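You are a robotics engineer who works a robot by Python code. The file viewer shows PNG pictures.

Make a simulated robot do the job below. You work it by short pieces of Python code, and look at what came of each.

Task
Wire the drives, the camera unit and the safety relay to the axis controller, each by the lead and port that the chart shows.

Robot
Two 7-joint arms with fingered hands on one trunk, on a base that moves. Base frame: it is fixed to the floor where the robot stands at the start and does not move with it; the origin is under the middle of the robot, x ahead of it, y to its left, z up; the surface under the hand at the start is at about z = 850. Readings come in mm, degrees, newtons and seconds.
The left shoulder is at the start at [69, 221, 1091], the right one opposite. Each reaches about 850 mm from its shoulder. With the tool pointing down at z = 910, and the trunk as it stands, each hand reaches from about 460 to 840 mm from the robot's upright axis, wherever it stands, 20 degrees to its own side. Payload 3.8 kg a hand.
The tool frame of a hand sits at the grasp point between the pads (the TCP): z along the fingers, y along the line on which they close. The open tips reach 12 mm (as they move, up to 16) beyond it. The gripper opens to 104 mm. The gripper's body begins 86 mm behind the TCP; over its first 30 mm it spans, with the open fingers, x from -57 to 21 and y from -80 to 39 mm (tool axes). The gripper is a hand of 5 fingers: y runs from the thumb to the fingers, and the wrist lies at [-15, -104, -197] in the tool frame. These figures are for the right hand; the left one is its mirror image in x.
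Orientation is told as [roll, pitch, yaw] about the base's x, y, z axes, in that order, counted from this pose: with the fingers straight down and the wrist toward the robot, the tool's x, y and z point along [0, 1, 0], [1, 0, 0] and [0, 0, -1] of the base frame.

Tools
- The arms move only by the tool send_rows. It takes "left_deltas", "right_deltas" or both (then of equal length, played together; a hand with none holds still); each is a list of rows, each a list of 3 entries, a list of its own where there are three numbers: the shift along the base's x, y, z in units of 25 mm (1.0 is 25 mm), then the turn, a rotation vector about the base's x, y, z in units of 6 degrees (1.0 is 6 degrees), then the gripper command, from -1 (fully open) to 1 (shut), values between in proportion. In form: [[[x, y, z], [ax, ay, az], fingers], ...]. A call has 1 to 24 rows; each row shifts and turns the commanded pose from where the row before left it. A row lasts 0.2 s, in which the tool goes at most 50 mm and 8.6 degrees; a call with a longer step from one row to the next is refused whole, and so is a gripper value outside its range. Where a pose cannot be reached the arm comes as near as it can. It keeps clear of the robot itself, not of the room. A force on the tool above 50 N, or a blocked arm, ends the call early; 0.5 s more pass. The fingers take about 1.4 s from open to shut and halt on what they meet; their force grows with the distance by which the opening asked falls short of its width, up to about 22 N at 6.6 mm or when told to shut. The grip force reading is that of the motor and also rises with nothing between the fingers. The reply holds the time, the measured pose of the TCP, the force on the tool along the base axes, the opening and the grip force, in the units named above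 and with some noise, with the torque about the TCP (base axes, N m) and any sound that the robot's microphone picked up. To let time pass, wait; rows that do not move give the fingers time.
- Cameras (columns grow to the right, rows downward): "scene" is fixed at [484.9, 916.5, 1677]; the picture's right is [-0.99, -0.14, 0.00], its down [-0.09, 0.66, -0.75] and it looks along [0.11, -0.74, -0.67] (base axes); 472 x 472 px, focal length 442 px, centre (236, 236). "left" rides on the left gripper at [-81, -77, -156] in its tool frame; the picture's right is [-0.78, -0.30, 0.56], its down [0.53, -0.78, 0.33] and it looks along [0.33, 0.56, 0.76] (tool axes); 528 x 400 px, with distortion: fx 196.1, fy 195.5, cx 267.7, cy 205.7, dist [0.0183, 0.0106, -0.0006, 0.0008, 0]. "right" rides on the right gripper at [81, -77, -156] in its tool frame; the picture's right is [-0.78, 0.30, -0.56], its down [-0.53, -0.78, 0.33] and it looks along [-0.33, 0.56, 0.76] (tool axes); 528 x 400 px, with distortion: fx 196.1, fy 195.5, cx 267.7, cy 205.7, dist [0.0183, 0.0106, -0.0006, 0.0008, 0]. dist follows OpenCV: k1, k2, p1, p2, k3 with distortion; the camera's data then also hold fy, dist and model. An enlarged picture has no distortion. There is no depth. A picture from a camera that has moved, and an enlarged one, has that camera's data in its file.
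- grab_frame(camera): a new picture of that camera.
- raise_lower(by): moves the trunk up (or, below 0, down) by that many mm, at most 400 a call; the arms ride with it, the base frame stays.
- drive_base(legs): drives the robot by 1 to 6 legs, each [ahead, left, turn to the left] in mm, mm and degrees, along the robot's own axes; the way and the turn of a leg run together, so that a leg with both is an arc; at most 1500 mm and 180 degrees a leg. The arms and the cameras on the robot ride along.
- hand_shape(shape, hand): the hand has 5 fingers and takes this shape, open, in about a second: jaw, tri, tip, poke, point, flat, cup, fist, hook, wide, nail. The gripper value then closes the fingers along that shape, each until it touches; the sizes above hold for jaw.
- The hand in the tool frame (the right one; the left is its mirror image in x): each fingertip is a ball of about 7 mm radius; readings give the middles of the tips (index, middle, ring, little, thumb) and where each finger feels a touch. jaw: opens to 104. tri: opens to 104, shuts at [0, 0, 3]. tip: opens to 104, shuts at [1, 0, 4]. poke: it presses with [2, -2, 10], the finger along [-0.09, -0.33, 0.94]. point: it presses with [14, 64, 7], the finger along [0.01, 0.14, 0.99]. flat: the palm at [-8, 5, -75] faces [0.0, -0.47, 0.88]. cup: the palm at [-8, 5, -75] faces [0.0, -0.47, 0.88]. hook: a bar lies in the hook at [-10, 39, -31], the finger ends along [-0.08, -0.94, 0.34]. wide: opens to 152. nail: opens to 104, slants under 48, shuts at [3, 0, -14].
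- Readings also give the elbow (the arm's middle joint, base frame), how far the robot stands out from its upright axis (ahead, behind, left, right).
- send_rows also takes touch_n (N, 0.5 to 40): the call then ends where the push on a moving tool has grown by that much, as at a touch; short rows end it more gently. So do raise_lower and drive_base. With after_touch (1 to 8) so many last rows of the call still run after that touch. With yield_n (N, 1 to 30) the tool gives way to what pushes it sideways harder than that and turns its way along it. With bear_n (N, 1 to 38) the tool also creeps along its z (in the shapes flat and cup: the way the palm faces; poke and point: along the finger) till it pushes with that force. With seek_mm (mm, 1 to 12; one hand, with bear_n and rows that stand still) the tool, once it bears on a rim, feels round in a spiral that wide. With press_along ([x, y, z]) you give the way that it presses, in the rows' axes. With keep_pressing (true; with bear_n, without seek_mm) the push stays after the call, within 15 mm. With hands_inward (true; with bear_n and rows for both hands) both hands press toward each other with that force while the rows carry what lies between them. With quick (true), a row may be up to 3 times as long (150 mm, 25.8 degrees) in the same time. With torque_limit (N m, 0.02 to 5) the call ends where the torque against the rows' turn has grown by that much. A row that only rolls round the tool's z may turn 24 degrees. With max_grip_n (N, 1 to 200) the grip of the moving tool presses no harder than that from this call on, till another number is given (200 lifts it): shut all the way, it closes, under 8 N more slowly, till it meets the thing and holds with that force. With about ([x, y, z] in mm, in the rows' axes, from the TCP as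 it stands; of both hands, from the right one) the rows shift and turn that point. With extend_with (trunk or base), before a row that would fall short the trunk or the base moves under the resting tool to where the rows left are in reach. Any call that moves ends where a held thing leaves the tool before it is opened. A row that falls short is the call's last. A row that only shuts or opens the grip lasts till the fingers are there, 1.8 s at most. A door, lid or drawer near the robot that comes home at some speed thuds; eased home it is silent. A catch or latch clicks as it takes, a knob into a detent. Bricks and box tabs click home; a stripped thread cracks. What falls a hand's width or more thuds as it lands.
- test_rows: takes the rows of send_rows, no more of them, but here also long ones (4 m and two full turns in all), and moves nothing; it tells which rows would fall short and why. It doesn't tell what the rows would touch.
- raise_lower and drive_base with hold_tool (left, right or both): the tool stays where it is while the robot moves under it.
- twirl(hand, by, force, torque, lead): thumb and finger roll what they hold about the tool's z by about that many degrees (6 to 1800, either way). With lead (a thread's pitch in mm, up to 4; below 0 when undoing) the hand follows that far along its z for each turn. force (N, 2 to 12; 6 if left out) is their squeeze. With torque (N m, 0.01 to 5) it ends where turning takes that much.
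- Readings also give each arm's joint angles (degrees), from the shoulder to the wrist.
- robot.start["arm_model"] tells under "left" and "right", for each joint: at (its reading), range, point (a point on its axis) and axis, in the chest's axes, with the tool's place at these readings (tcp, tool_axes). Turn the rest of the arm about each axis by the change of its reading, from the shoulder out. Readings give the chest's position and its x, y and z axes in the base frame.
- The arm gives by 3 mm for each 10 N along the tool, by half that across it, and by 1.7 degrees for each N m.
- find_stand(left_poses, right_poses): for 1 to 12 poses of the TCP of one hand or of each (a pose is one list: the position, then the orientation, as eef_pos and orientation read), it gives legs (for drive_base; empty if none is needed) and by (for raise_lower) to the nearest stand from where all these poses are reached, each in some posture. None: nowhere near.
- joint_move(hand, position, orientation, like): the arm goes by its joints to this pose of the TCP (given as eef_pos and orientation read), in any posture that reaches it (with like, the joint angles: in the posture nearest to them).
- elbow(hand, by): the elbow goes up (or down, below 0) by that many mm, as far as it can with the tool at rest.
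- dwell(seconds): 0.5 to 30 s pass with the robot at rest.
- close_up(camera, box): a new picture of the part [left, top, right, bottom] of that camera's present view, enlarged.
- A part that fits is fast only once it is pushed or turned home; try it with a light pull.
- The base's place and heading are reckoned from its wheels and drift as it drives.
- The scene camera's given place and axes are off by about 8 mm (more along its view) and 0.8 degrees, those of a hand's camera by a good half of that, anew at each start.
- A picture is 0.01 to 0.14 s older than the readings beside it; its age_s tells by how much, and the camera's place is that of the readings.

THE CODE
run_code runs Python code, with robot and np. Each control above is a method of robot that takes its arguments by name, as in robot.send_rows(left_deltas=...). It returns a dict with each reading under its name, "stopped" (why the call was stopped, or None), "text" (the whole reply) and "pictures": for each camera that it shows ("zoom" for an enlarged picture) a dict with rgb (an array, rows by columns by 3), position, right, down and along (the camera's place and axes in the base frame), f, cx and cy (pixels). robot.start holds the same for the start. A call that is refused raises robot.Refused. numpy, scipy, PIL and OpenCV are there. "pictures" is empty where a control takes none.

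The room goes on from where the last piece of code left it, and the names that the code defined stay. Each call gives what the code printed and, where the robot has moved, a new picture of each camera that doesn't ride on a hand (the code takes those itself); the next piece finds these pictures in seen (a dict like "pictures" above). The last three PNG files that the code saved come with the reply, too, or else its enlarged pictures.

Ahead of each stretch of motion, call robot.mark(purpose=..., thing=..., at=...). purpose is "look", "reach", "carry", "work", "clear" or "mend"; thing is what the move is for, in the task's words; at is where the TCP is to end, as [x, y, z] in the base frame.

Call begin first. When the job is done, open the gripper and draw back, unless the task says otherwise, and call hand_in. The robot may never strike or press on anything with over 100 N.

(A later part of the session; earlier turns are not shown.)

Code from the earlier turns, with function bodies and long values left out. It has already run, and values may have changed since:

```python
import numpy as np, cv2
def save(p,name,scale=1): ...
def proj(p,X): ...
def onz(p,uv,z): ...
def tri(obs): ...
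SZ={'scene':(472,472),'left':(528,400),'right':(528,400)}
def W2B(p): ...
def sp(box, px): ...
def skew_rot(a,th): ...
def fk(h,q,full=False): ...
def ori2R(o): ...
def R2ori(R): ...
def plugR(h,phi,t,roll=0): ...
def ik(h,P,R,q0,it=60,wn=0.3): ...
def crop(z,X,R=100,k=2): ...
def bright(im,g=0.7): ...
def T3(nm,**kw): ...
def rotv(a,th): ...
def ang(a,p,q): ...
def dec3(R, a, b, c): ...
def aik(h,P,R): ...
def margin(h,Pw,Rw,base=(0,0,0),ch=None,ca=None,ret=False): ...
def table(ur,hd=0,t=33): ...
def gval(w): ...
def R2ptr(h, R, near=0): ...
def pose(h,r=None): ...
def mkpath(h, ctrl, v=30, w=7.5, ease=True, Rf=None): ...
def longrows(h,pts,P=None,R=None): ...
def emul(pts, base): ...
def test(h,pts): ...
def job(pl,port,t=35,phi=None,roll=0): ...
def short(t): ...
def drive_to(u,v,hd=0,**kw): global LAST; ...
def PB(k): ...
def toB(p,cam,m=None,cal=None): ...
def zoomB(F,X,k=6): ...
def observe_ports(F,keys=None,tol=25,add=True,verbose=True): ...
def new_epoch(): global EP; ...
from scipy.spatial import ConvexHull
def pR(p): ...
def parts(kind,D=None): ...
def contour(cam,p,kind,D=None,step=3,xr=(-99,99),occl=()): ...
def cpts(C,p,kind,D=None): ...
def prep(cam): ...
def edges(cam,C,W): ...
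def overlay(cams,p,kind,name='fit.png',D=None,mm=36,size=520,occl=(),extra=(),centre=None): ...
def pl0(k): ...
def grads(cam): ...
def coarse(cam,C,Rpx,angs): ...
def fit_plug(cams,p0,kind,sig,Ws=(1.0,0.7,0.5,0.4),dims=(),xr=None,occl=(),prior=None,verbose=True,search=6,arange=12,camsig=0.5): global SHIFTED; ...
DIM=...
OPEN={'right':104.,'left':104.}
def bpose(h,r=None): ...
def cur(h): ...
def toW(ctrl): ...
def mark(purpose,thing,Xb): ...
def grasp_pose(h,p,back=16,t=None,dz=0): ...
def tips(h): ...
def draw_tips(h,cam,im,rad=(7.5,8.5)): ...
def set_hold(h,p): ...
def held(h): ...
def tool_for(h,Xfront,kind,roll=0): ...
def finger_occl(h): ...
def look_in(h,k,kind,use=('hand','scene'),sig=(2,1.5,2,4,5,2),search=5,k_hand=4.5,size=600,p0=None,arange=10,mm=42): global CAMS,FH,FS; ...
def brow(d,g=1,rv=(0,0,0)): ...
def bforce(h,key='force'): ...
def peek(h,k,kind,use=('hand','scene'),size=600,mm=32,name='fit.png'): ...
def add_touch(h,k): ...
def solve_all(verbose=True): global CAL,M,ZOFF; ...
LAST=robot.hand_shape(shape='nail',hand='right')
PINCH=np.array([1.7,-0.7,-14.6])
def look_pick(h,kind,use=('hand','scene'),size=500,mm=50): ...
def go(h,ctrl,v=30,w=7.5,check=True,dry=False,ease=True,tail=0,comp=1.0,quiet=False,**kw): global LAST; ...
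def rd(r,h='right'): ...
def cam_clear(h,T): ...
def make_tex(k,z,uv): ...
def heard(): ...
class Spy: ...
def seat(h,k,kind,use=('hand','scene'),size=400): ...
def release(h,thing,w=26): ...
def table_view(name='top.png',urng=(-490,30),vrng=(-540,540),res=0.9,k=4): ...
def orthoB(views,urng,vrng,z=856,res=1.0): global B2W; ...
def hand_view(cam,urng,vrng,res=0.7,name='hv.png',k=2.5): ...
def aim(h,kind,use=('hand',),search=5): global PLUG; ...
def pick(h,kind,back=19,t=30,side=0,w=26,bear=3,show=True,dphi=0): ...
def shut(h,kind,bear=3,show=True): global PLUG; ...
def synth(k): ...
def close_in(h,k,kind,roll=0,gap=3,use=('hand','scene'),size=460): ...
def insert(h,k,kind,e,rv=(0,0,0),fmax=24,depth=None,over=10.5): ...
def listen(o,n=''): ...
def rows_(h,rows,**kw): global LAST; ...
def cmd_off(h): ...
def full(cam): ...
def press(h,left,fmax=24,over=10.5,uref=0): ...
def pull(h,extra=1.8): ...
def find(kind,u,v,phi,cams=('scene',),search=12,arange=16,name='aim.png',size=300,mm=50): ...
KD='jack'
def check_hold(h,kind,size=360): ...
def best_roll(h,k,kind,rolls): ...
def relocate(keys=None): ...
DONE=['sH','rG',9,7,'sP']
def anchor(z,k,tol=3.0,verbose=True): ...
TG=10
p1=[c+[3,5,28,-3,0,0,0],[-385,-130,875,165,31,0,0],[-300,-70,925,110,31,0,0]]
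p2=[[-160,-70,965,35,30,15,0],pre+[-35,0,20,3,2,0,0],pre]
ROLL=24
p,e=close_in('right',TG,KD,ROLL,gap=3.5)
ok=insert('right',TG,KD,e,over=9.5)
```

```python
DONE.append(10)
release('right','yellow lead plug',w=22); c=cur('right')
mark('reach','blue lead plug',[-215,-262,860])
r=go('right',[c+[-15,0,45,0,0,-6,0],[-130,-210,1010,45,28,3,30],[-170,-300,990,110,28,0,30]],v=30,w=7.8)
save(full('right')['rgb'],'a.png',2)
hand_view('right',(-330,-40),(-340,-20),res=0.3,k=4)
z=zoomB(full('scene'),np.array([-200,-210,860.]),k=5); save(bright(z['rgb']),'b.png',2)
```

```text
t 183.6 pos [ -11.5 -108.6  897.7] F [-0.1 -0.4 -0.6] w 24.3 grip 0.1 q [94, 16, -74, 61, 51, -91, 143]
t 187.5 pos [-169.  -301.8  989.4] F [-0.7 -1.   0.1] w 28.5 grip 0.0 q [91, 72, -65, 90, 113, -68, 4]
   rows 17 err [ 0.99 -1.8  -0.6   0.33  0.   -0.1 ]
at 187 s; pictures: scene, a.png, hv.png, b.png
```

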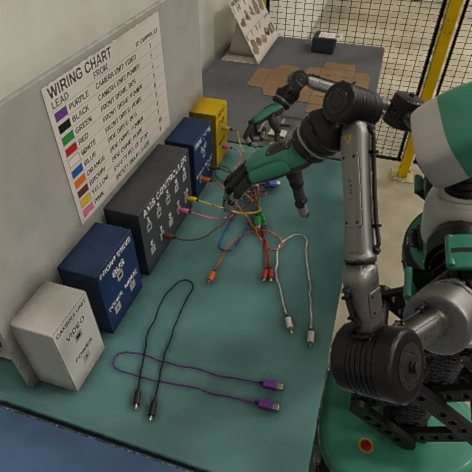

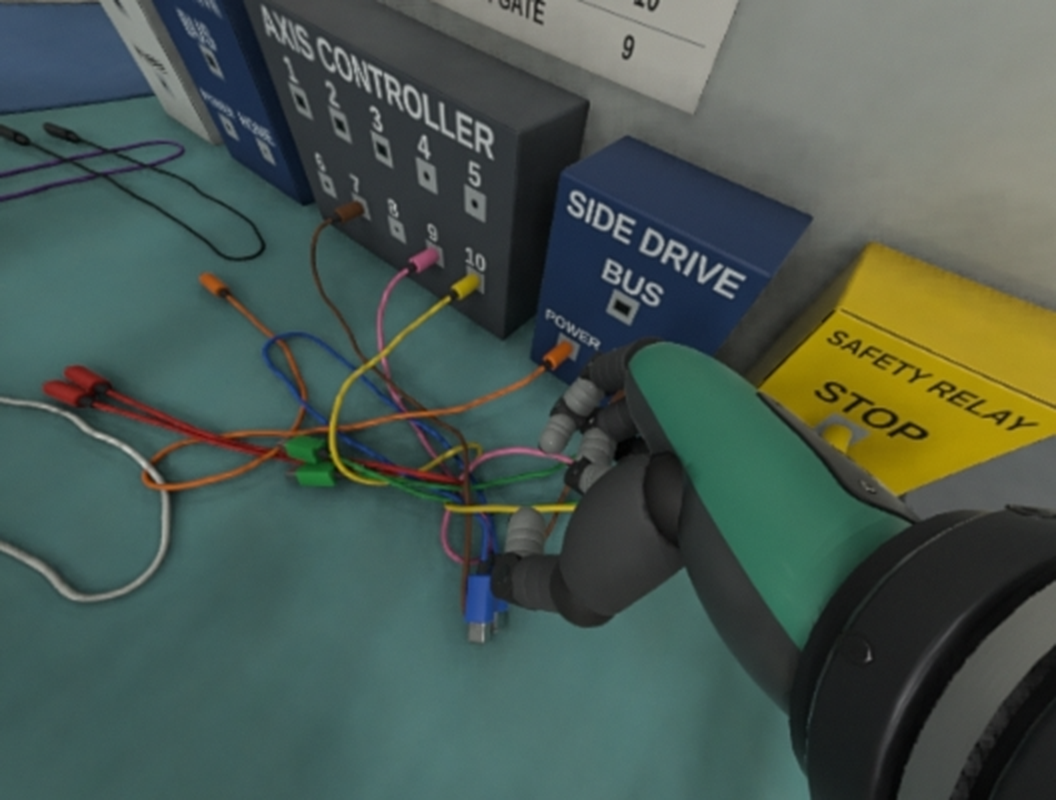

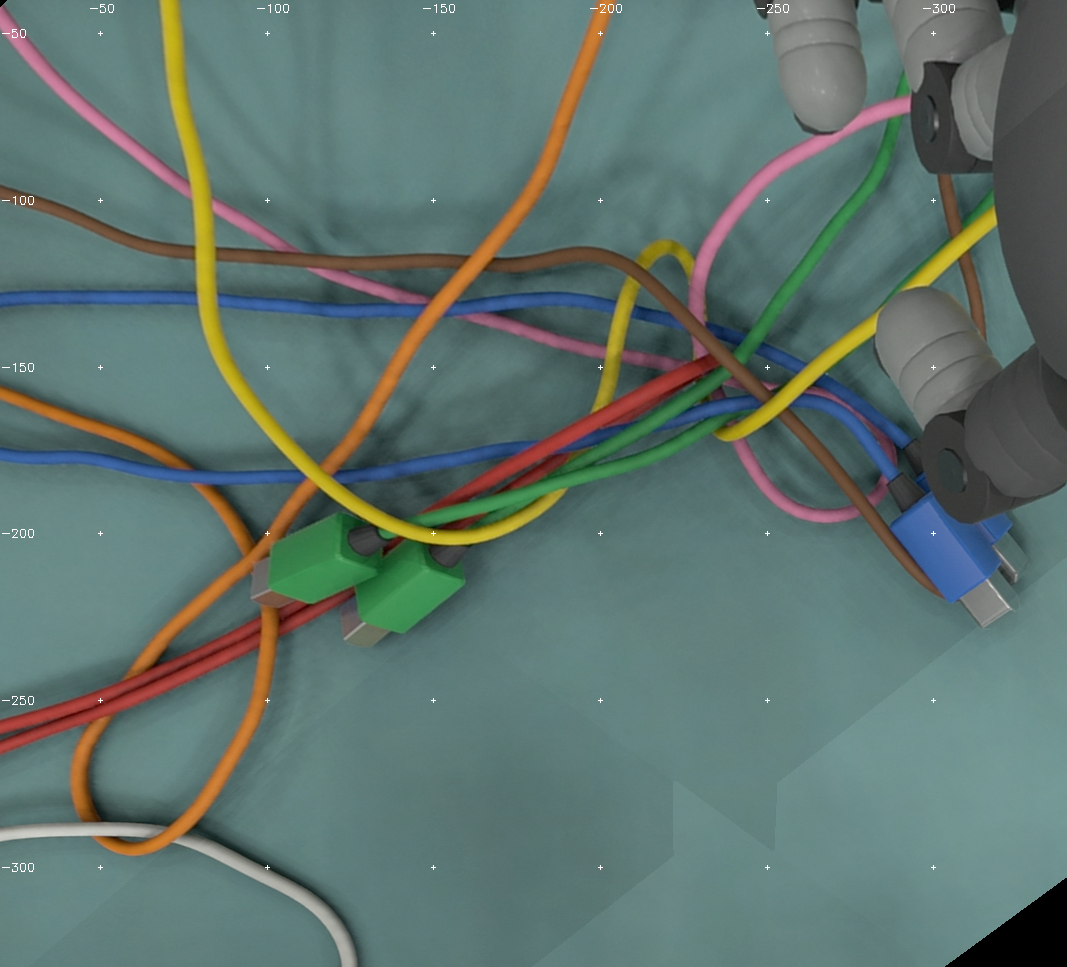

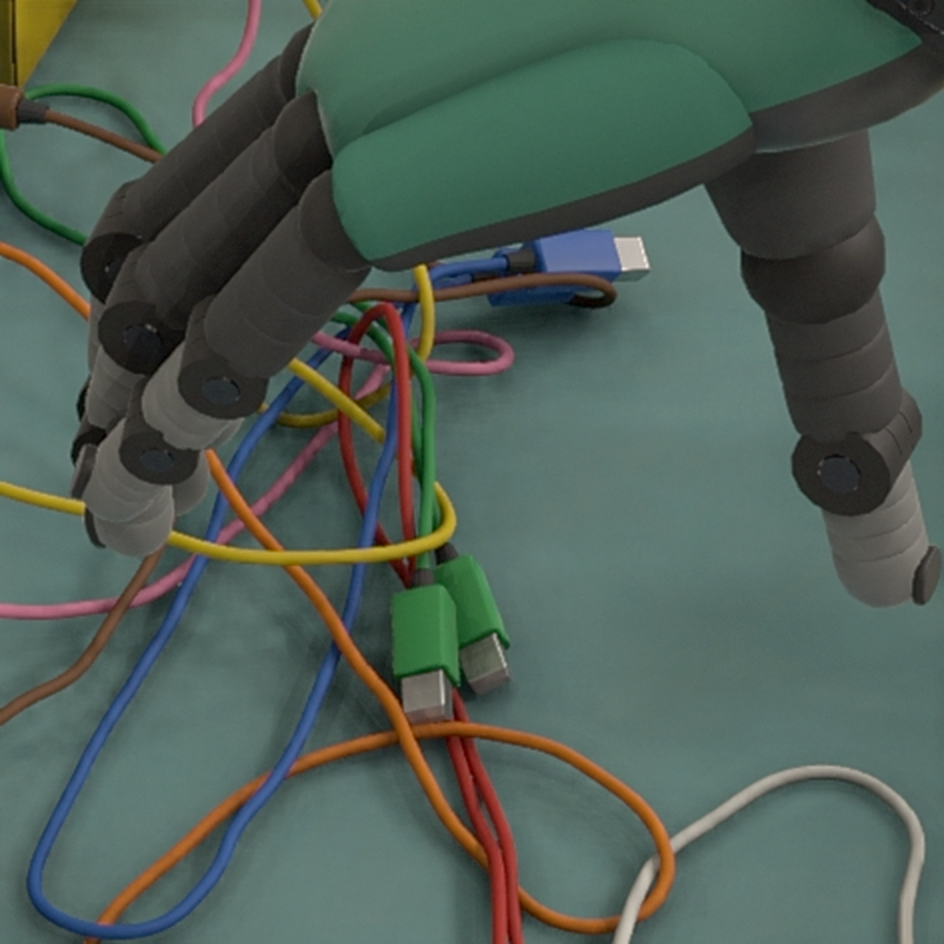

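```python
def views(X,cams=('right','scene','left'),mm=45,size=480,name='a.png',k=None):
    cs=[]
    for cam in cams:
        F=full(cam); uv=proj(F,X)[0]
        if not(0<uv[0]<SZ[cam][0] and 0<uv[1]<SZ[cam][1]): print(cam,'out of view'); continue
        sc0=F['f']/((X-F['position'])@F['along']); kk=min(6,SZ[cam][1]/(2.1*mm*sc0)); z=zoomB(F,X,k=kk); sc=z['f']/((X-z['position'])@z['along']); Rr=int(mm*sc); c=crop(z,X,R=Rr,k=size/2/Rr); c['full']=z; cs.append(c)
    save(np.hstack([cv2.resize(bright(c['rgb']),(size,size)) for c in cs]),name); return cs
cs=views(np.array([-205,-290,875.]),mm=50,size=700)
cg=views(np.array([-215,-130,870.]),mm=45,size=500,name='b.png')
```

```text
left out of view
at 187 s; pictures: a.png, b.png
```

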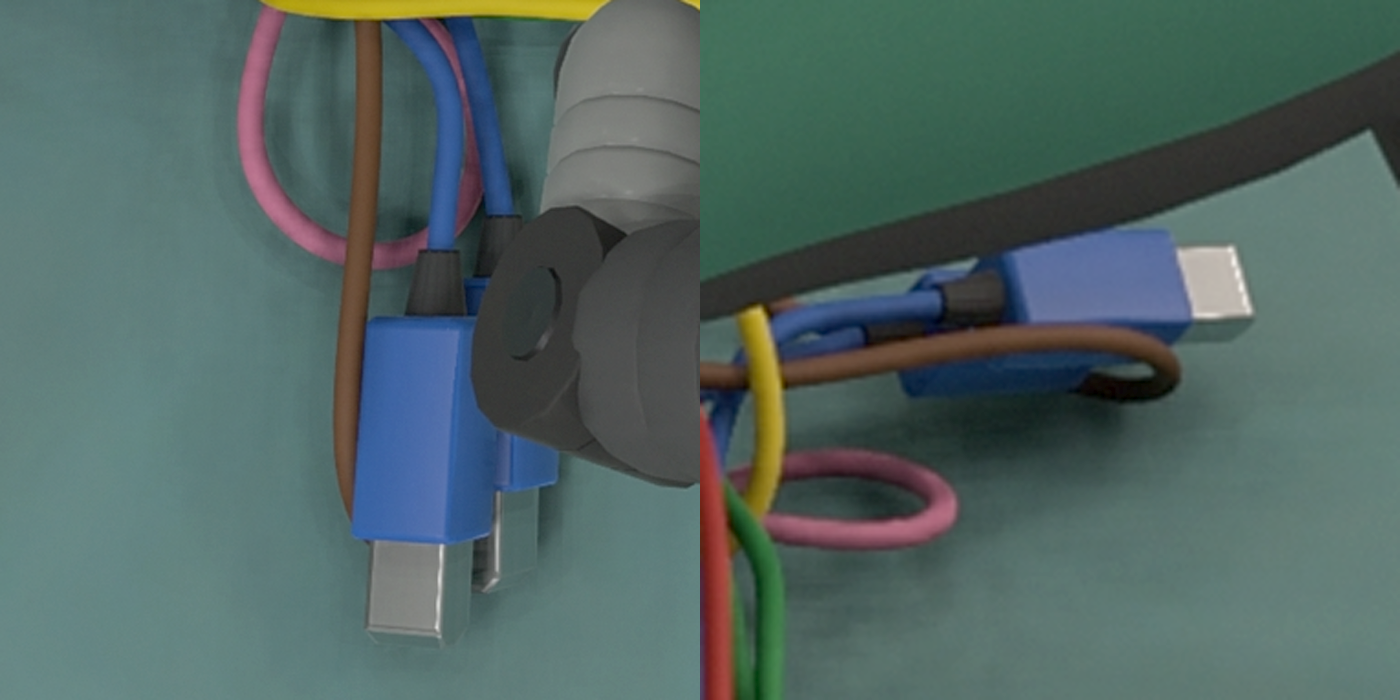

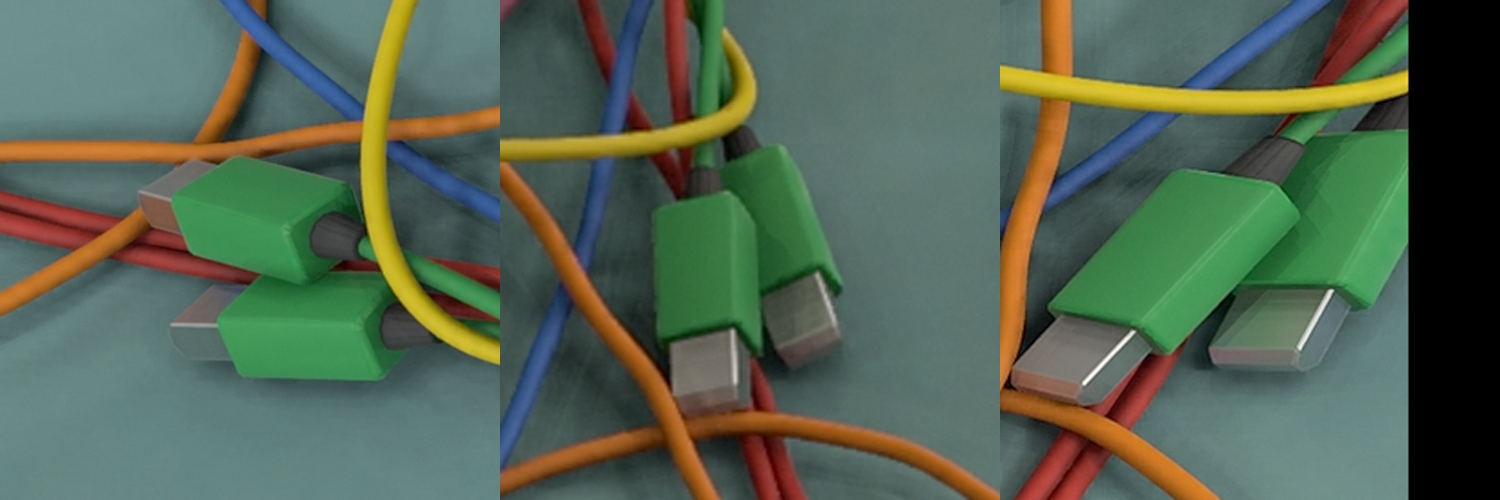

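```python
def init2(cs,tip,tail,kind,size,roll=0):
    f=lambda L:[(c,np.array(uv,float)-[i*size,0]) for i,(c,uv) in enumerate(zip(cs,L)) if uv is not None]
    A,r1=tri(f(tip)); Bp,r2=tri(f(tail)); d=A-Bp; L=np.linalg.norm(d); d/=L; print('len',L.round(1),r1,r2)
    m=(A+Bp)/2+d*((DIM[kind]['Lb']+9-DIM[kind]['Lp'])/2)
    return np.r_[m,np.degrees(np.arctan2(d[1],d[0]))%360,np.degrees(np.arcsin(d[2])),roll]
def fit3(cs,p0,kind,rolls=(-40,-20,0,20,40),name='fit.png',size=420,occl=(),search=2.5):
    best=None
    for ro in rolls:
        q=p0.copy(); q[5]=ro; p,_=fit_plug([c['full'] for c in cs],q,kind,[3,3,3,8,8,25],camsig=0.7,search=search,arange=6,verbose=False,occl=occl); sc=[]
        for c in SHIFTED:
            C=contour(c,p,kind,step=3,occl=occl); d,w=edges(c,C,4); sc.append(np.mean(w*(np.abs(d)<1.2)))
        if best is None or sum(sc)>best[0]: best=(sum(sc),p,SHIFTED,sc)
    print('fit3',best[1],np.round(best[3],2)); return best[1],overlay(best[2],best[1],kind,size=size,name=name,occl=occl)
p=init2(cs,[(415,632),(1247,292)],[(440,250),(943,305)],'usb',700); print(p)
BL1,_=fit3(cs,p,'usb',name='a.png')
A,r_=tri([(cs[0],(505,215)),(cs[1],(863-700,335))]); print('lower relief end',A,r_)
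for nm,a,b in [('brown apex',(352,525),(1178-700,375)),('brown side',(345,400),(1075-700,335)),('pink apex',(365,255),(945-700,505))]: print(nm,*tri([(cs[0],a),(cs[1],b)]))
p=init2(cg,[(150,205),(712,400),(1055,390)],[(365,245),(705,168),(1293,138)],'usb',500); print(p)
GR1,o1=fit3(cg,p,'usb',name=None,size=330)
p=init2(cg,[(178,335),(815,350),(1260,360)],[(438,330),(738,132),None],'usb',500); print(p)
GR2,o2=fit3(cg,p,'usb',name=None,size=330); save(np.vstack([o1,o2]),'b.png')
```

```text
len 48.7 [1. 1.] [0.76 0.76]
[-216.64 -313.58  871.21  217.76  -11.27    0.  ]
fit3 [-215.84 -313.89  872.94  218.73  -10.32  -46.6 ] [0.6  0.66]
lower relief end [-176.13 -294.29  868.61] [0.66 0.66]
brown apex [-220.63 -304.68  864.03] [0.27 0.27]
brown side [-208.98 -294.    875.45] [1.28 1.28]
pink apex [-192.13 -279.36  852.85] [1.48 1.48]
len 49.9 [2.21 1.46 0.77] [0.14 0.08 0.1 ]
[-213.84 -112.16  862.65  109.21  -16.59    0.  ]
fit3 [-212.91 -111.44  861.93  108.08  -17.14   20.06] [0.79 0.9  0.92]
len 49.9 [2.04 0.92 1.2 ] [0.06 0.06]
[-223.34 -134.84  857.99  123.39  -14.01    0.  ]
fit3 [-222.65 -134.39  859.16  122.67  -14.4    25.49] [0.53 0.51 0.33]
at 187 s; pictures: a.png, b.png
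```

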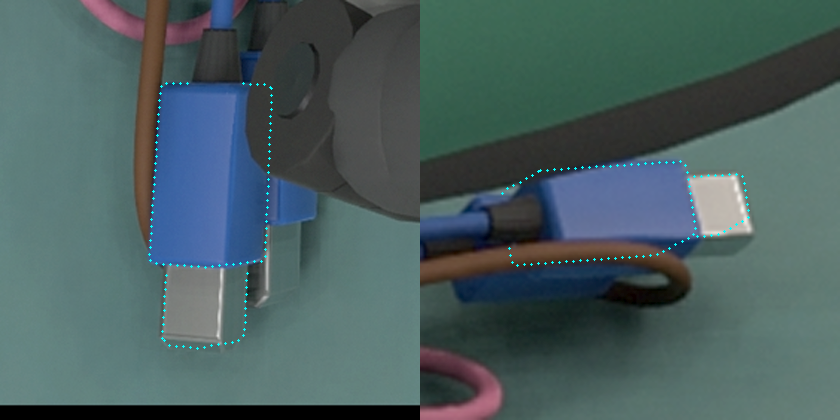

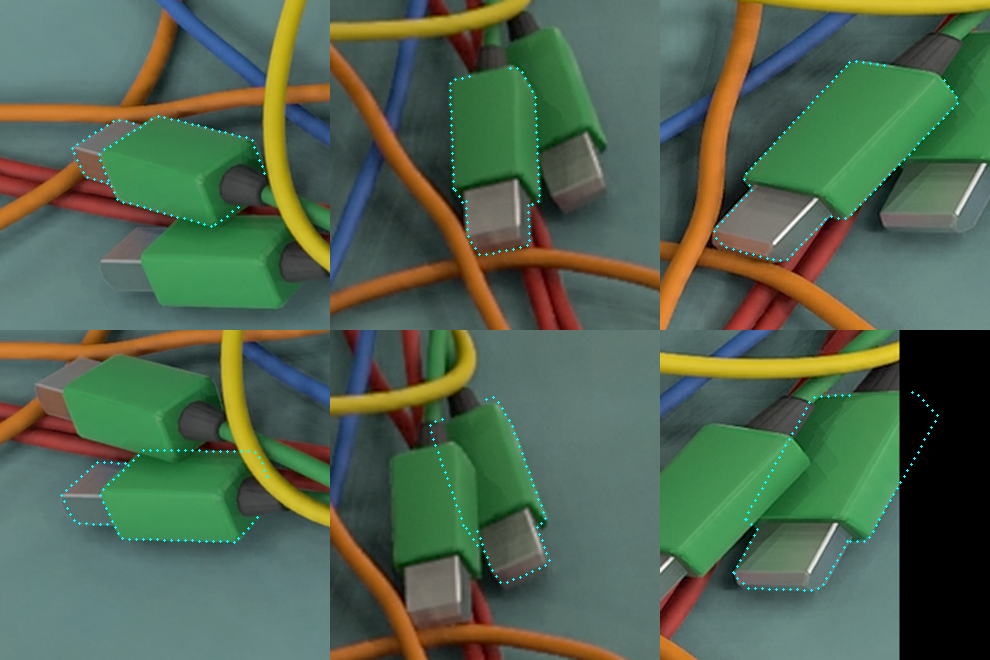

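```python
Q=[tri([(cs[0],a),(cs[1],np.array(b)-[700,0])]) for a,b in [((355,537),(1190,320)),((444,540),(1172,230)),((370,320),(1025,322)),((462,320),(1005,252))]]
for q in Q: print(*q)
w1=Q[1][0]-Q[0][0]; w2=Q[3][0]-Q[2][0]; print(np.linalg.norm(w1),np.linalg.norm(w2),np.degrees(np.arcsin(w1[2]/np.linalg.norm(w1))),np.degrees(np.arcsin(w2[2]/np.linalg.norm(w2))))
parts0=parts; contour0=contour
def parts(kind,D=None):
    PP=list(parts0(kind,D)); D=DIM[kind] if D is None else D
    if kind=='usb':
        PP[0]=np.vstack([PP[0],[[x,sy*(D['wb']-.45),sz*(D['hb']-.45)] for x in (-.45,-D['Lb']+.45) for sy in (1,-1) for sz in (1,-1)]])
        PP[1]=np.vstack([PP[1],[[x,sy*(D['wp']-.3),sz*(D['hp']-.3)] for x in (D['Lp']-.6,0.2) for sy in (1,-1) for sz in (1,-1)]])
    return PP
def contour(cam,p,kind,D=None,step=3,xr=(-99,99),occl=()):
    C=contour0(cam,p,kind,D,step,xr,occl)
    if kind!='usb': return C
    R=pR(p); PP=parts(kind,D); cpos=(cam['position']-p[:3])@R; out=[]; UV=[proj(cam,q@R.T+p[:3]) for q in PP]; HH=[ConvexHull(u) for u in UV]
    for i in (0,1):
        n=len(PP[i])-8; V=PP[i][n:]; ctr=V.mean(0)
        for a in range(8):
            for b in range(a+1,8):
                df=np.abs(V[a]-V[b])>1e-6
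                if df.sum()!=1: continue
                vis=[np.sign(V[a][k]-ctr[k])*(cpos[k]-V[a][k])/np.linalg.norm(cpos)>0.08 for k in range(3) if not df[k]]
                if not all(vis) or (i==1 and V[a][0]<1 and V[b][0]<1): continue
                e=UV[i][n+b]-UV[i][n+a]; L=np.linalg.norm(e)
                for s in np.arange(0.12,0.9,step/L):
                    uv=UV[i][n+a]+s*e; X=V[a]+s*(V[b]-V[a]); ins=lambda j:(HH[j].equations@np.r_[uv,1]).max()<2
                    if not xr[0]<=X[0]<=xr[1] or (i==1 and cpos[0]<0 and ins(0)) or (i==0 and cpos[0]>0 and ins(1)) or (i==0 and cpos[0]<0 and ins(2)): continue
                    out.append((i,n+a,n+b,s,e[1]/L,-e[0]/L,uv[0],uv[1]))
    out=np.array(out).reshape(-1,8)
    for (A,Bp,rad) in occl:
        ab=proj(cam,[A,Bp]); rp=rad*cam['f']/((A-cam['position'])@cam['along']); e=ab[1]-ab[0]
        s=np.clip((out[:,6:8]-ab[0])@e/(e@e+1e-9),0,1); out=out[np.linalg.norm(out[:,6:8]-ab[0]-s[:,None]*e,axis=1)>rp]
    return np.vstack([C,out])
BL1,_=fit3(cs,BL1,'usb',rolls=(-80,-60,-40,-20,0,20,40,60),name='a.png',size=500)
GR1,o1=fit3(cg,GR1,'usb',rolls=(10,25),name='b.png',size=400)
p,D=fit_plug([c['full'] for c in cg],GR1,'usb',[3,3,3,8,8,25],dims=('wb','hb','Lb','wp','hp','Lp'),search=0,camsig=1)
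```

```text
[-221.66 -306.71  872.44] [0.05 0.05]
[-215.56 -316.92  879.98] [0.43 0.43]
[-200.97 -290.19  878.94] [0.18 0.18]
[-194.28 -300.79  882.68] [1.04 1.04]
14.086450443672517 13.084682284555742 32.377389970958184 16.636191555315012
fit3 [-215.38 -313.74  870.1   218.95  -15.05   33.14] [0.7  0.57]
fit3 [-213.15 -111.55  862.54  108.64  -15.39   19.49] [0.59 0.73 0.73]
fit [-212.84 -111.03  861.6   108.56  -14.99   23.08] sd [0.53 0.6  0.82 0.09 0.14 0.31] off [ 0.31 -0.01  0.37 -0.07  0.46 -0.04] inl [(266, 0.74), (162, 0.81), (312, 0.81)] {'wb': 7.65, 'hb': 6.82, 'Lb': 28.64, 'wp': 6.25, 'hp': 3.84, 'Lp': 11.42}
at 187 s; pictures: a.png, b.png
```

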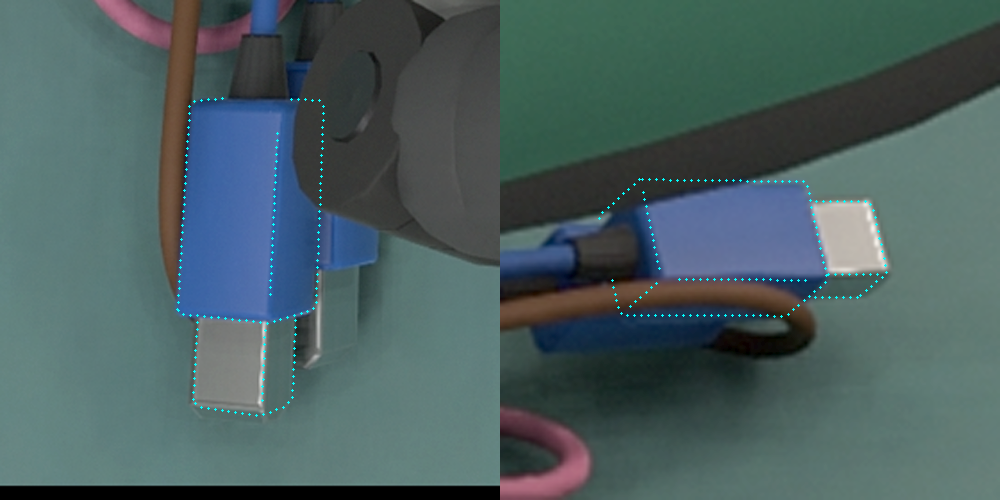

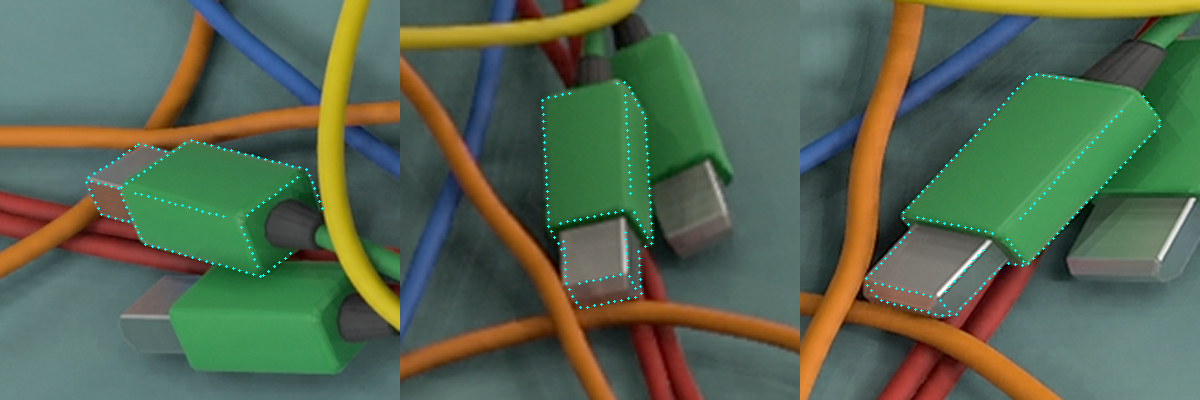

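```python
DIM['usb']=dict(wb=7.9,hb=6.85,Lb=28,wp=6.0,hp=4.0,Lp=11.8)
BL1,_=fit3(cs,BL1,'usb',rolls=(25,35),name=None)
PIN={'tip':np.array([0.6,-0.5,3.4]),'nail':np.array([1.7,-0.7,-14.6])}
def shape(h,s):
    global LAST,PINCH
    LAST=listen(robot.hand_shape(shape=s,hand=h)); OPEN[h]=104; PINCH=PIN[s]; rd(LAST,h)
def pinch_at(h,X,phi,t,roll): return np.r_[np.array(X)-plugR(h,phi,t,roll)@(PINCH*[1 if h=='right' else -1,1,1]),phi,t,roll]
PINCH=PIN['tip']; X=BL1[:3]+pR(BL1)[:,0]*7.5
for t in (0,8,15,22):
  for ro in (15,28):
    G=pinch_at('right',X,BL1[3]-6,t,ro); zt=plugR('right',*G[3:6])[:,2]
    path=[[-190,-310,985,160,t+5,ro/2,30],np.r_[G[:3]-zt*45,G[3:],28],np.r_[G,28],[-290,-300,885,195,t,10,0],[-342,-220,866,165,t,0,0]]
    print(t,ro,short(test('right',toW(path)))[:120])
```

```text
fit3 [-215.4  -314.07  868.65  218.4   -13.01   32.07] [0.68 0.55]
0 15 every row is in reach
0 28 every row is in reach
8 15 every row is in reach
8 28 every row is in reach
15 15 every row is in reach
15 28 every row is in reach
22 15 every row is in reach
22 28 every row is in reach
at 187 s; pictures: scene
```

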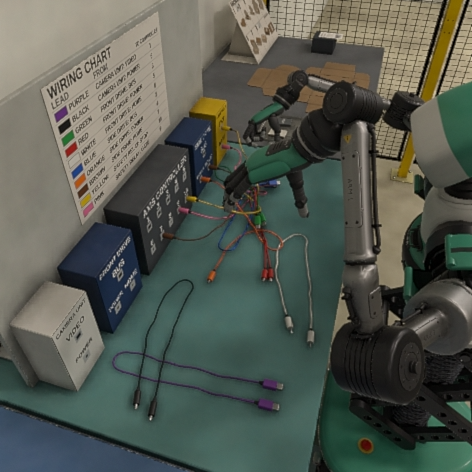

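```python
G=pinch_at('right',X,BL1[3]-3,10,26); zt=plugR('right',*G[3:6])[:,2]
mark('reach','blue lead plug',G)
shape('right','tip')
r=go('right',[[-195,-310,985,165,18,12,45],np.r_[G[:3]-zt*70,G[3:],26],np.r_[G[:3]-zt*30,G[3:],26]],v=20,w=7.8,tail=1)
cs=views(BL1[:3],cams=('right','scene'),mm=45,size=600,name='a.png')
BL1,_=fit3(cs,BL1,'usb',rolls=(30,),name='b.png',occl=finger_occl('right'))
print((tips('right')[[0,4]]-BL1[:3])@pR(BL1))
```

```text
t 188.4 pos [-169.8 -300.3  989.2] F [0.3 0.2 0.2] w 96.5 grip 0.1 q [91, 72, -65, 90, 113, -68, 4]
t 192.7 pos [-223.9 -303.6  895.7] F [ 0.8 -0.1 -1.1] w 23.9 grip 0.1 q [93, 52, -74, 88, 96, -106, -83]
   rows 18 err [ 0.6  -0.77 -0.52 -0.07  0.1  -0.2 ]
fit3 [-213.22 -311.07  865.66  219.14  -16.63   32.33] [0.64 0.17]
[[ -2.38 -13.7   30.57]
 [ -4.9   26.2   26.32]]
at 193 s; pictures: scene, a.png, b.png
```

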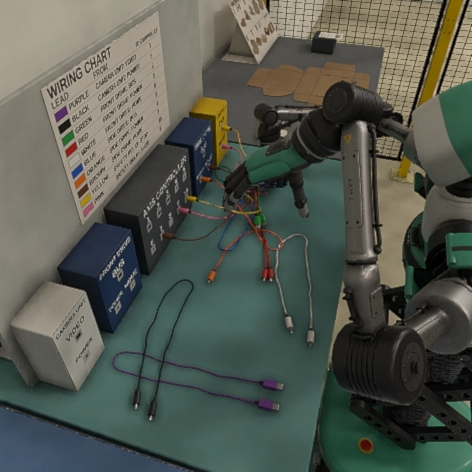

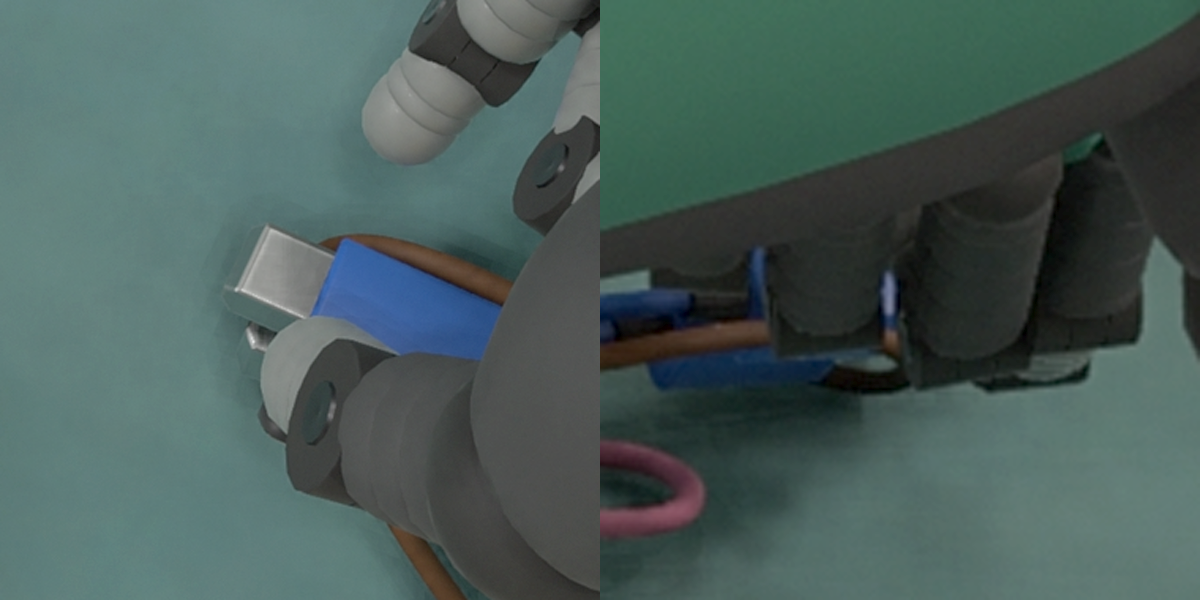

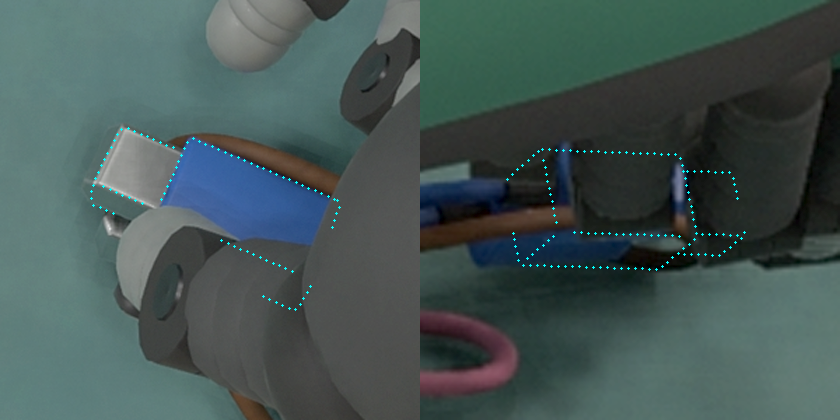

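```python
p0=np.array([-215.4,-314.07,868.65,218.4,-13.0,32.]); 
p,_=fit_plug([cs[0]['full']],p0,'usb',[1.5,1.5,1.2,3,2,4],camsig=0.1,search=4,arange=6,occl=finger_occl('right')); overlay(SHIFTED,p,'usb',size=400,name='b.png',occl=finger_occl('right')); BL1=p
X=BL1[:3]+pR(BL1)[:,0]*8+pR(BL1)[:,2]*0.5; G=pinch_at('right',X,BL1[3]-3,10,26)
r=go('right',[np.r_[G[:3]-zt*10,G[3:],26],np.r_[G,26]],v=8,touch_n=4,tail=1)
print((tips('right')[[0,4]]-BL1[:3])@pR(BL1))
cs=views(BL1[:3],cams=('right',),mm=40,size=600,name='a.png')
```

```text
fit [-214.06 -311.76  869.34  218.82  -12.11   35.86] sd [0.24 0.14 1.07 0.18 1.3  0.87] off [ 0.01 -0.  ] inl [(160, 0.56)] {}
t 194.7 pos [-220.  -313.6  870.9] F [-0.3  0.2  1.3] w 25.1 grip 0.0 q [92, 54, -77, 88, 95, -103, -86]
   > right_touch: [[2.4, 21.4, 12.2], -, -, -, -]
   rows 6 err [ 0.59  0.72  0.15 -0.09 -0.2   0.5 ]
[[  7.38 -19.42   3.05]
 [  5.72  20.27  -3.16]]
at 195 s; pictures: scene, b.png, a.png
```

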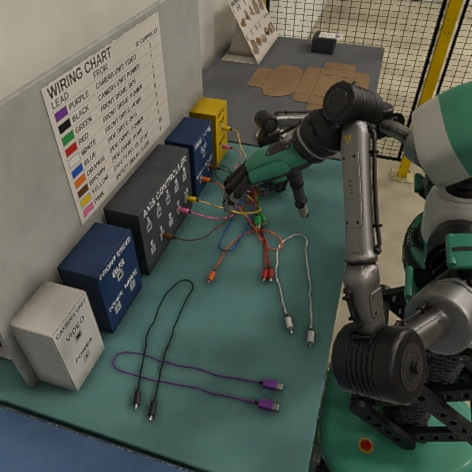

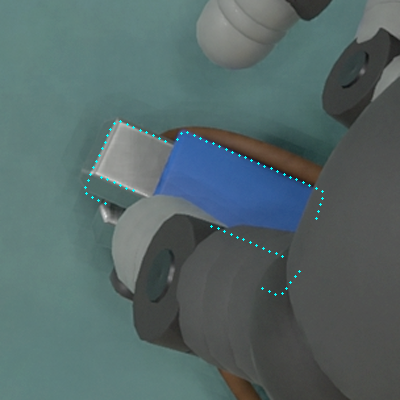

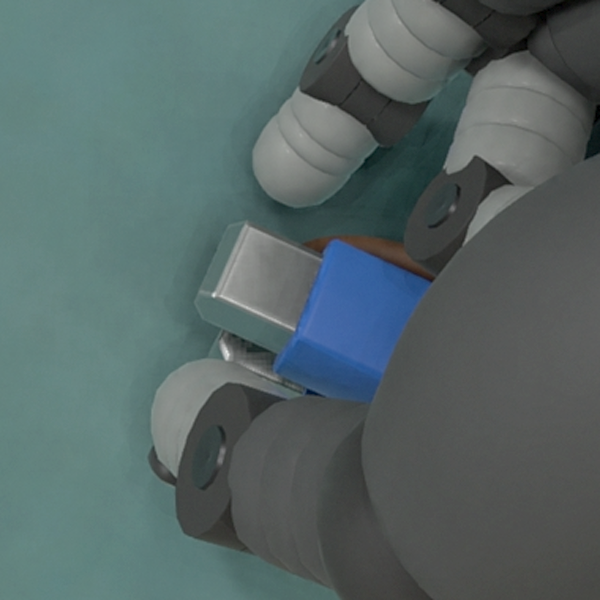

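```python
r=rows_('right',[brow([0,0,0],1)]*2); OPEN['right']=0; print(LAST['right_fingertips'])
cs=views(BL1[:3],cams=('right',),mm=40,size=600,name='a.png')
p,_=fit_plug([cs[0]['full']],BL1,'usb',[2,2,1.2,6,6,10],camsig=0.1,search=4,arange=10,occl=finger_occl('right')); overlay(SHIFTED,p,'usb',size=400,name='b.png',occl=finger_occl('right')); set_hold('right',p); print((tips('right')[[0,4]]-p[:3])@pR(p))
```

```text
t 196.6 pos [-220.  -313.8  870.8] F [-0.3  0.1  0.2] w 5.6 grip 9.2 q [92, 54, -77, 88, 95, -103, -86]
   > right_mean force: [-0.12, -0.04, 0.41]
   > right_touch: [[1.0, 5.3, 3.8], -, -, -, [0.2, -5.7, 3.4]]
[[1.1, 10.0, 4.4], [-8.9, -4.1, -55.5], [-25.4, -7.0, -61.7], [-36.3, -7.4, -68.6], [0.7, -11.8, 3.5]]
fit [-215.1  -309.91  868.92  225.06   -9.57   34.83] sd [0.26 0.22 1.11 0.48 1.65 0.75] off [ 0. -0.] inl [(132, 0.4)] {}
in hand: front [-6.42  1.08  0.49] axis [ 0.92 -0.07  0.38]
[[ 7.81 -9.5   0.43]
 [ 8.6  12.21 -1.59]]
at 197 s; pictures: scene, a.png, b.png
```

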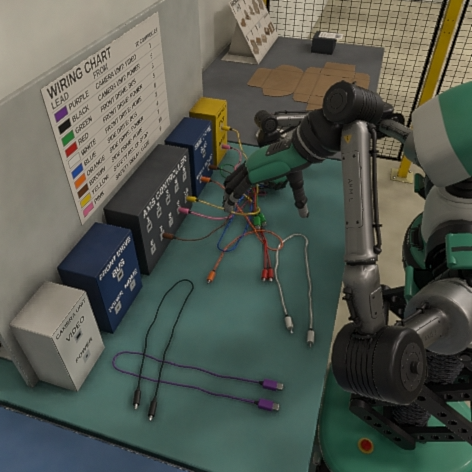

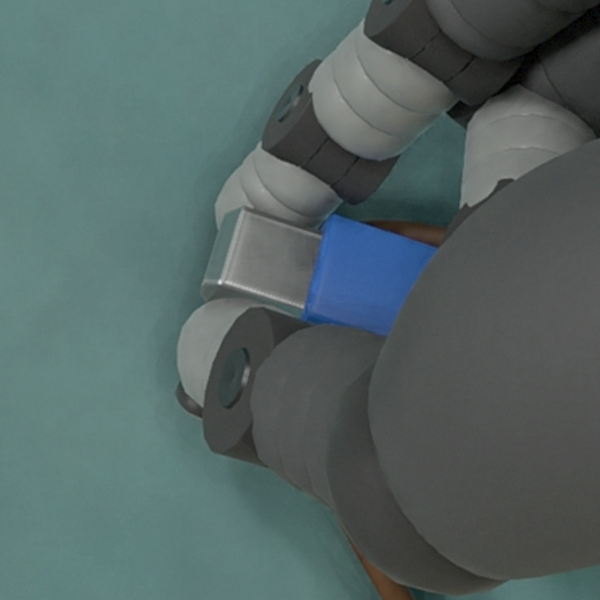

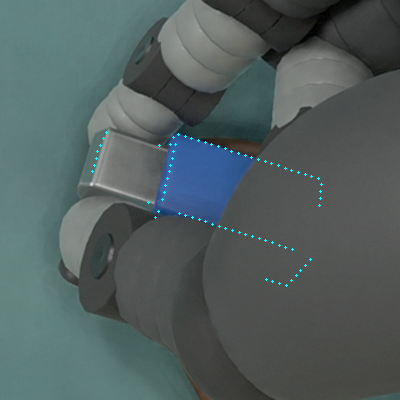

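```python
c=cur('right'); mark('work','blue lead out of the bundle',[-345,-225,866])
r=go('right',[c+[-22,-17,8,0,3,-3,0],c+[-58,-25,14,-12,8,-12,0]],v=5,w=4,touch_n=5,ease=False)
save(full('right')['rgb'],'a.png',1.6)
cs=views(np.array([-215,-300,870.]),cams=('scene',),mm=70,size=600,name='b.png')
```

```text
t 201.0 pos [-277.4 -341.6  883.4] F [-0.4  0.1 -0.8] w 4.0 grip 9.7 q [90, 61, -74, 86, 108, -108, -76]
   > right_touch: [[1.6, 5.5, 5.3], -, -, -, [-1.4, -7.3, 2.8]]
   rows 14 err [ 0.6 -2.8 -1.4 -0.2  0.2 -0.1]
at 201 s; pictures: scene, a.png, b.png
```

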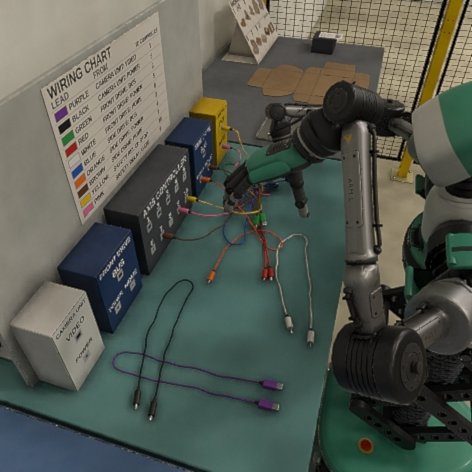

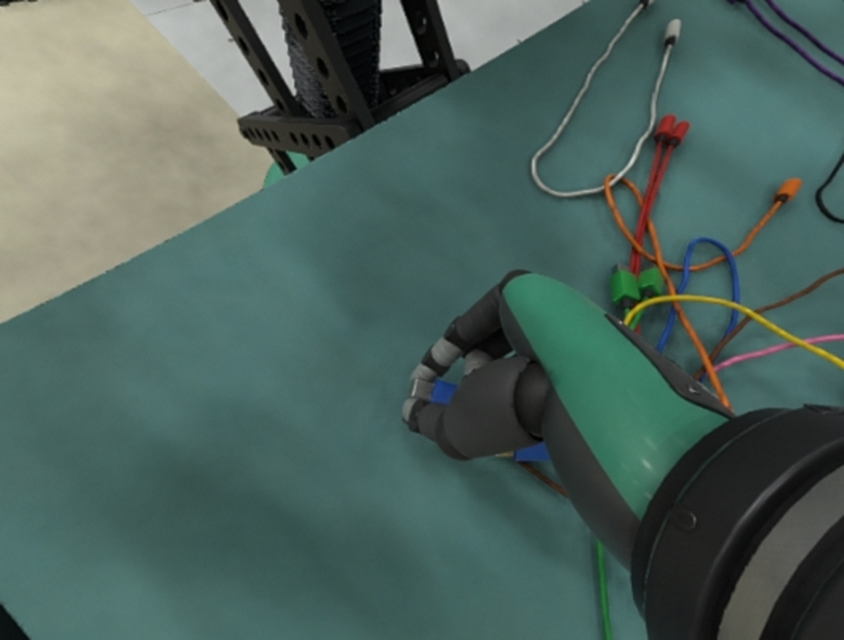

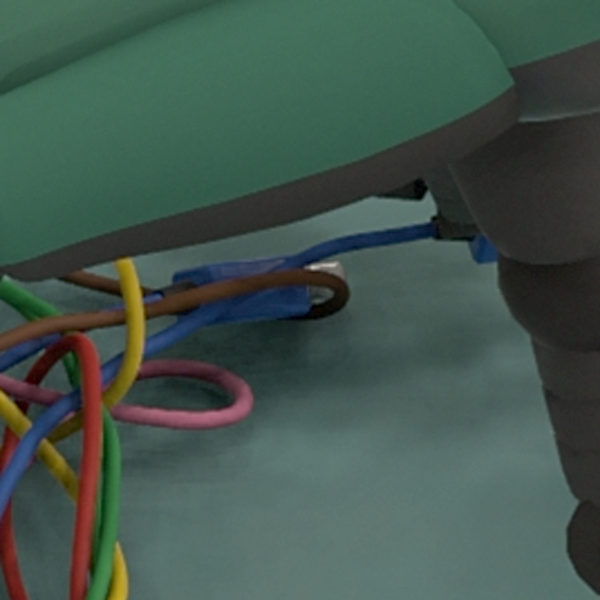

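```python
mark('carry','blue lead plug, to lay it flat',[-350,-240,865])
r=go('right',[[-330,-320,884,190,20,3,0],[-352,-245,882,168,20,-4,0],[-352,-240,869,168,20,-4,0]],v=14,w=5)
r=rows_('right',[brow([0,0,-2.5])]*4,touch_n=2)
r=rows_('right',[brow([0,0,0],gval(28)),brow([0,0,0],gval(30))]); OPEN['right']=30
c=cur('right'); mark('reach','other blue plug',[-200,-300,865])
r=go('right',[c+[0,0,45,0,0,0,0],[-270,-300,950,190,22,0,30],[-235,-315,935,205,25,0,30]],v=22,w=6)
save(full('right')['rgb'],'a.png',1.6)
cs=views(np.array([-200,-305,862.]),cams=('right','scene'),mm=55,size=650,name='b.png')
```

```text
t 203.8 pos [-353.3 -240.4  868.8] F [1.  0.9 0.1] w 6.1 grip 9.7 q [76, 82, -70, 113, 128, -73, -50]
   > right_touch: [[1.8, 5.7, 3.5], -, -, -, [0.0, -6.0, 2.5]]
   rows 12 err [-1.29 -0.45 -0.2   0.23 -0.1  -0.1 ]
t 205.2 pos [-351.5 -240.6  864.3] F [1.5 0.4 0.2] w 5.3 grip 12.1 q [76, 81, -71, 112, 128, -72, -50]
   > right_touch: [[1.5, 5.5, 4.2], -, -, -, [-1.3, -5.5, 2.8]]
   > stopped in row 4 (right hand): touch as t
t 207.3 pos [-350.7 -238.8  864.9] F [ 0.4 -0.4  0.9] w 31.1 grip 0.1 q [76, 81, -70, 112, 128, -73, -50]
   > right_mean force: [0.33, -0.04, 0.78]
   > right_touch: [-, -, -, -, [-5.0, -25.9, 12.7]]
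t 210.0 pos [-234.2 -315.6  933.4] F [-0.1 -0.6  0. ] w 30.2 grip 0.1 q [111, 43, -104, 55, 134, -115, -88]
   rows 11 err [ 0.79 -0.63 -1.6  -0.17 -0.1  -0.2 ]
at 210 s; pictures: scene, a.png, b.png
```

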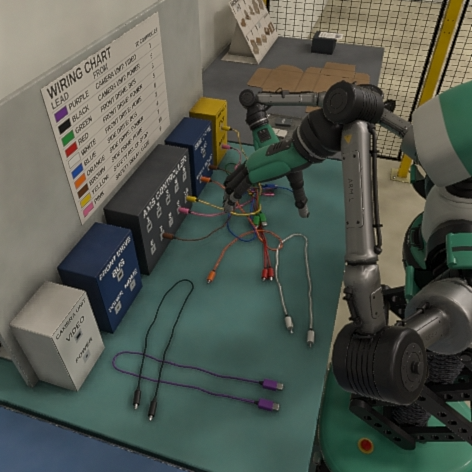

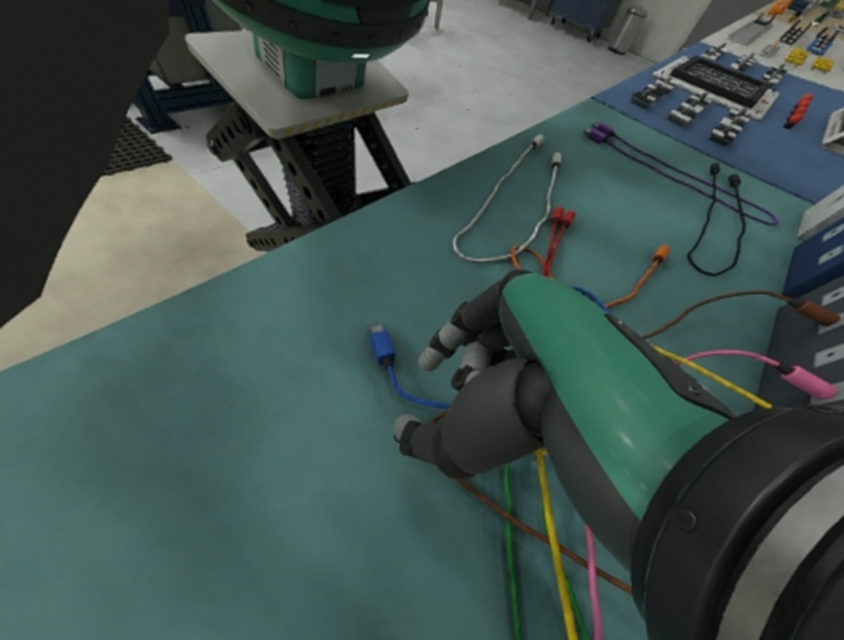

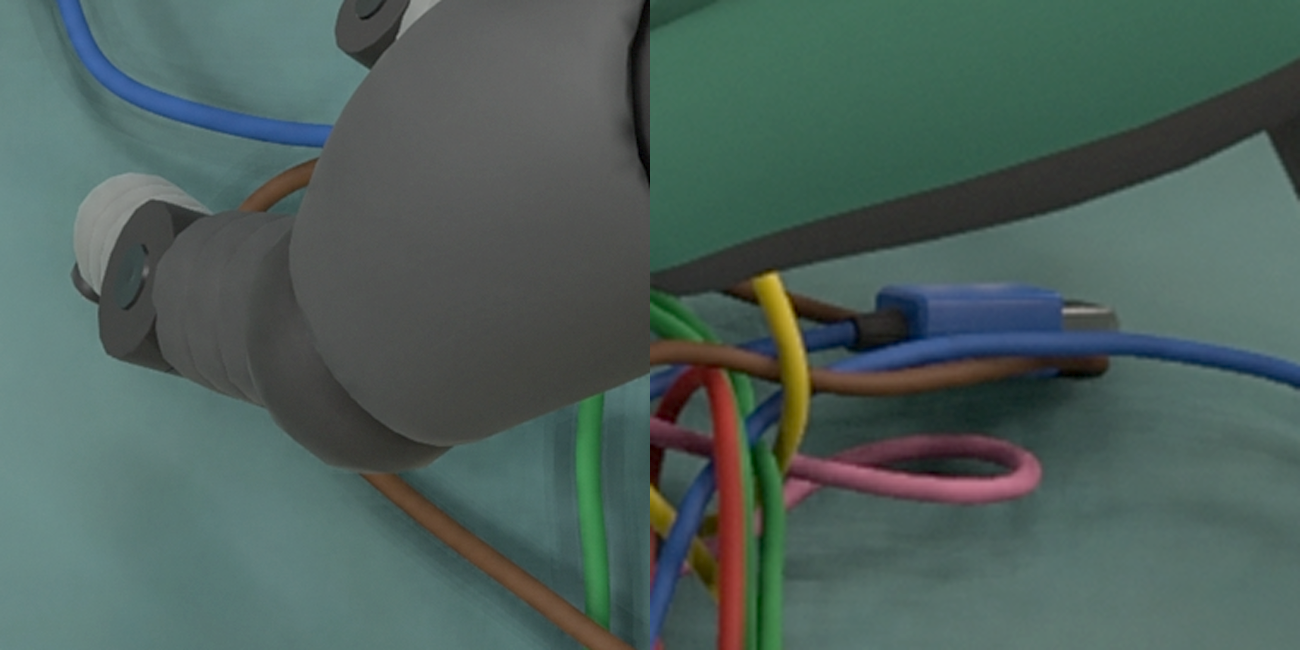

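```python
A=onz(cs[1],(1118-650,338),858); Bp=onz(cs[1],(855-650,335),862); print(A,Bp,np.linalg.norm(A-Bp))
SCV=cs[1]
r=go('right',[[-185,-288,925,195,15,10,30]],v=16,w=5)
cs=views((A+Bp)/2,cams=('right','scene'),mm=55,size=650,name='b.png')
```

```text
[-222.66 -314.23  858.  ] [-181.46 -296.17  862.  ] 45.163390978242724
t 211.4 pos [-185.1 -288.6  924.3] F [0.4 0.3 0.8] w 30.2 grip 0.0 q [114, 41, -105, 58, 129, -100, -81]
   rows 5 err [-0.09 -0.65 -0.7   0.13  0.1   0.  ]
at 211 s; pictures: scene, b.png
```

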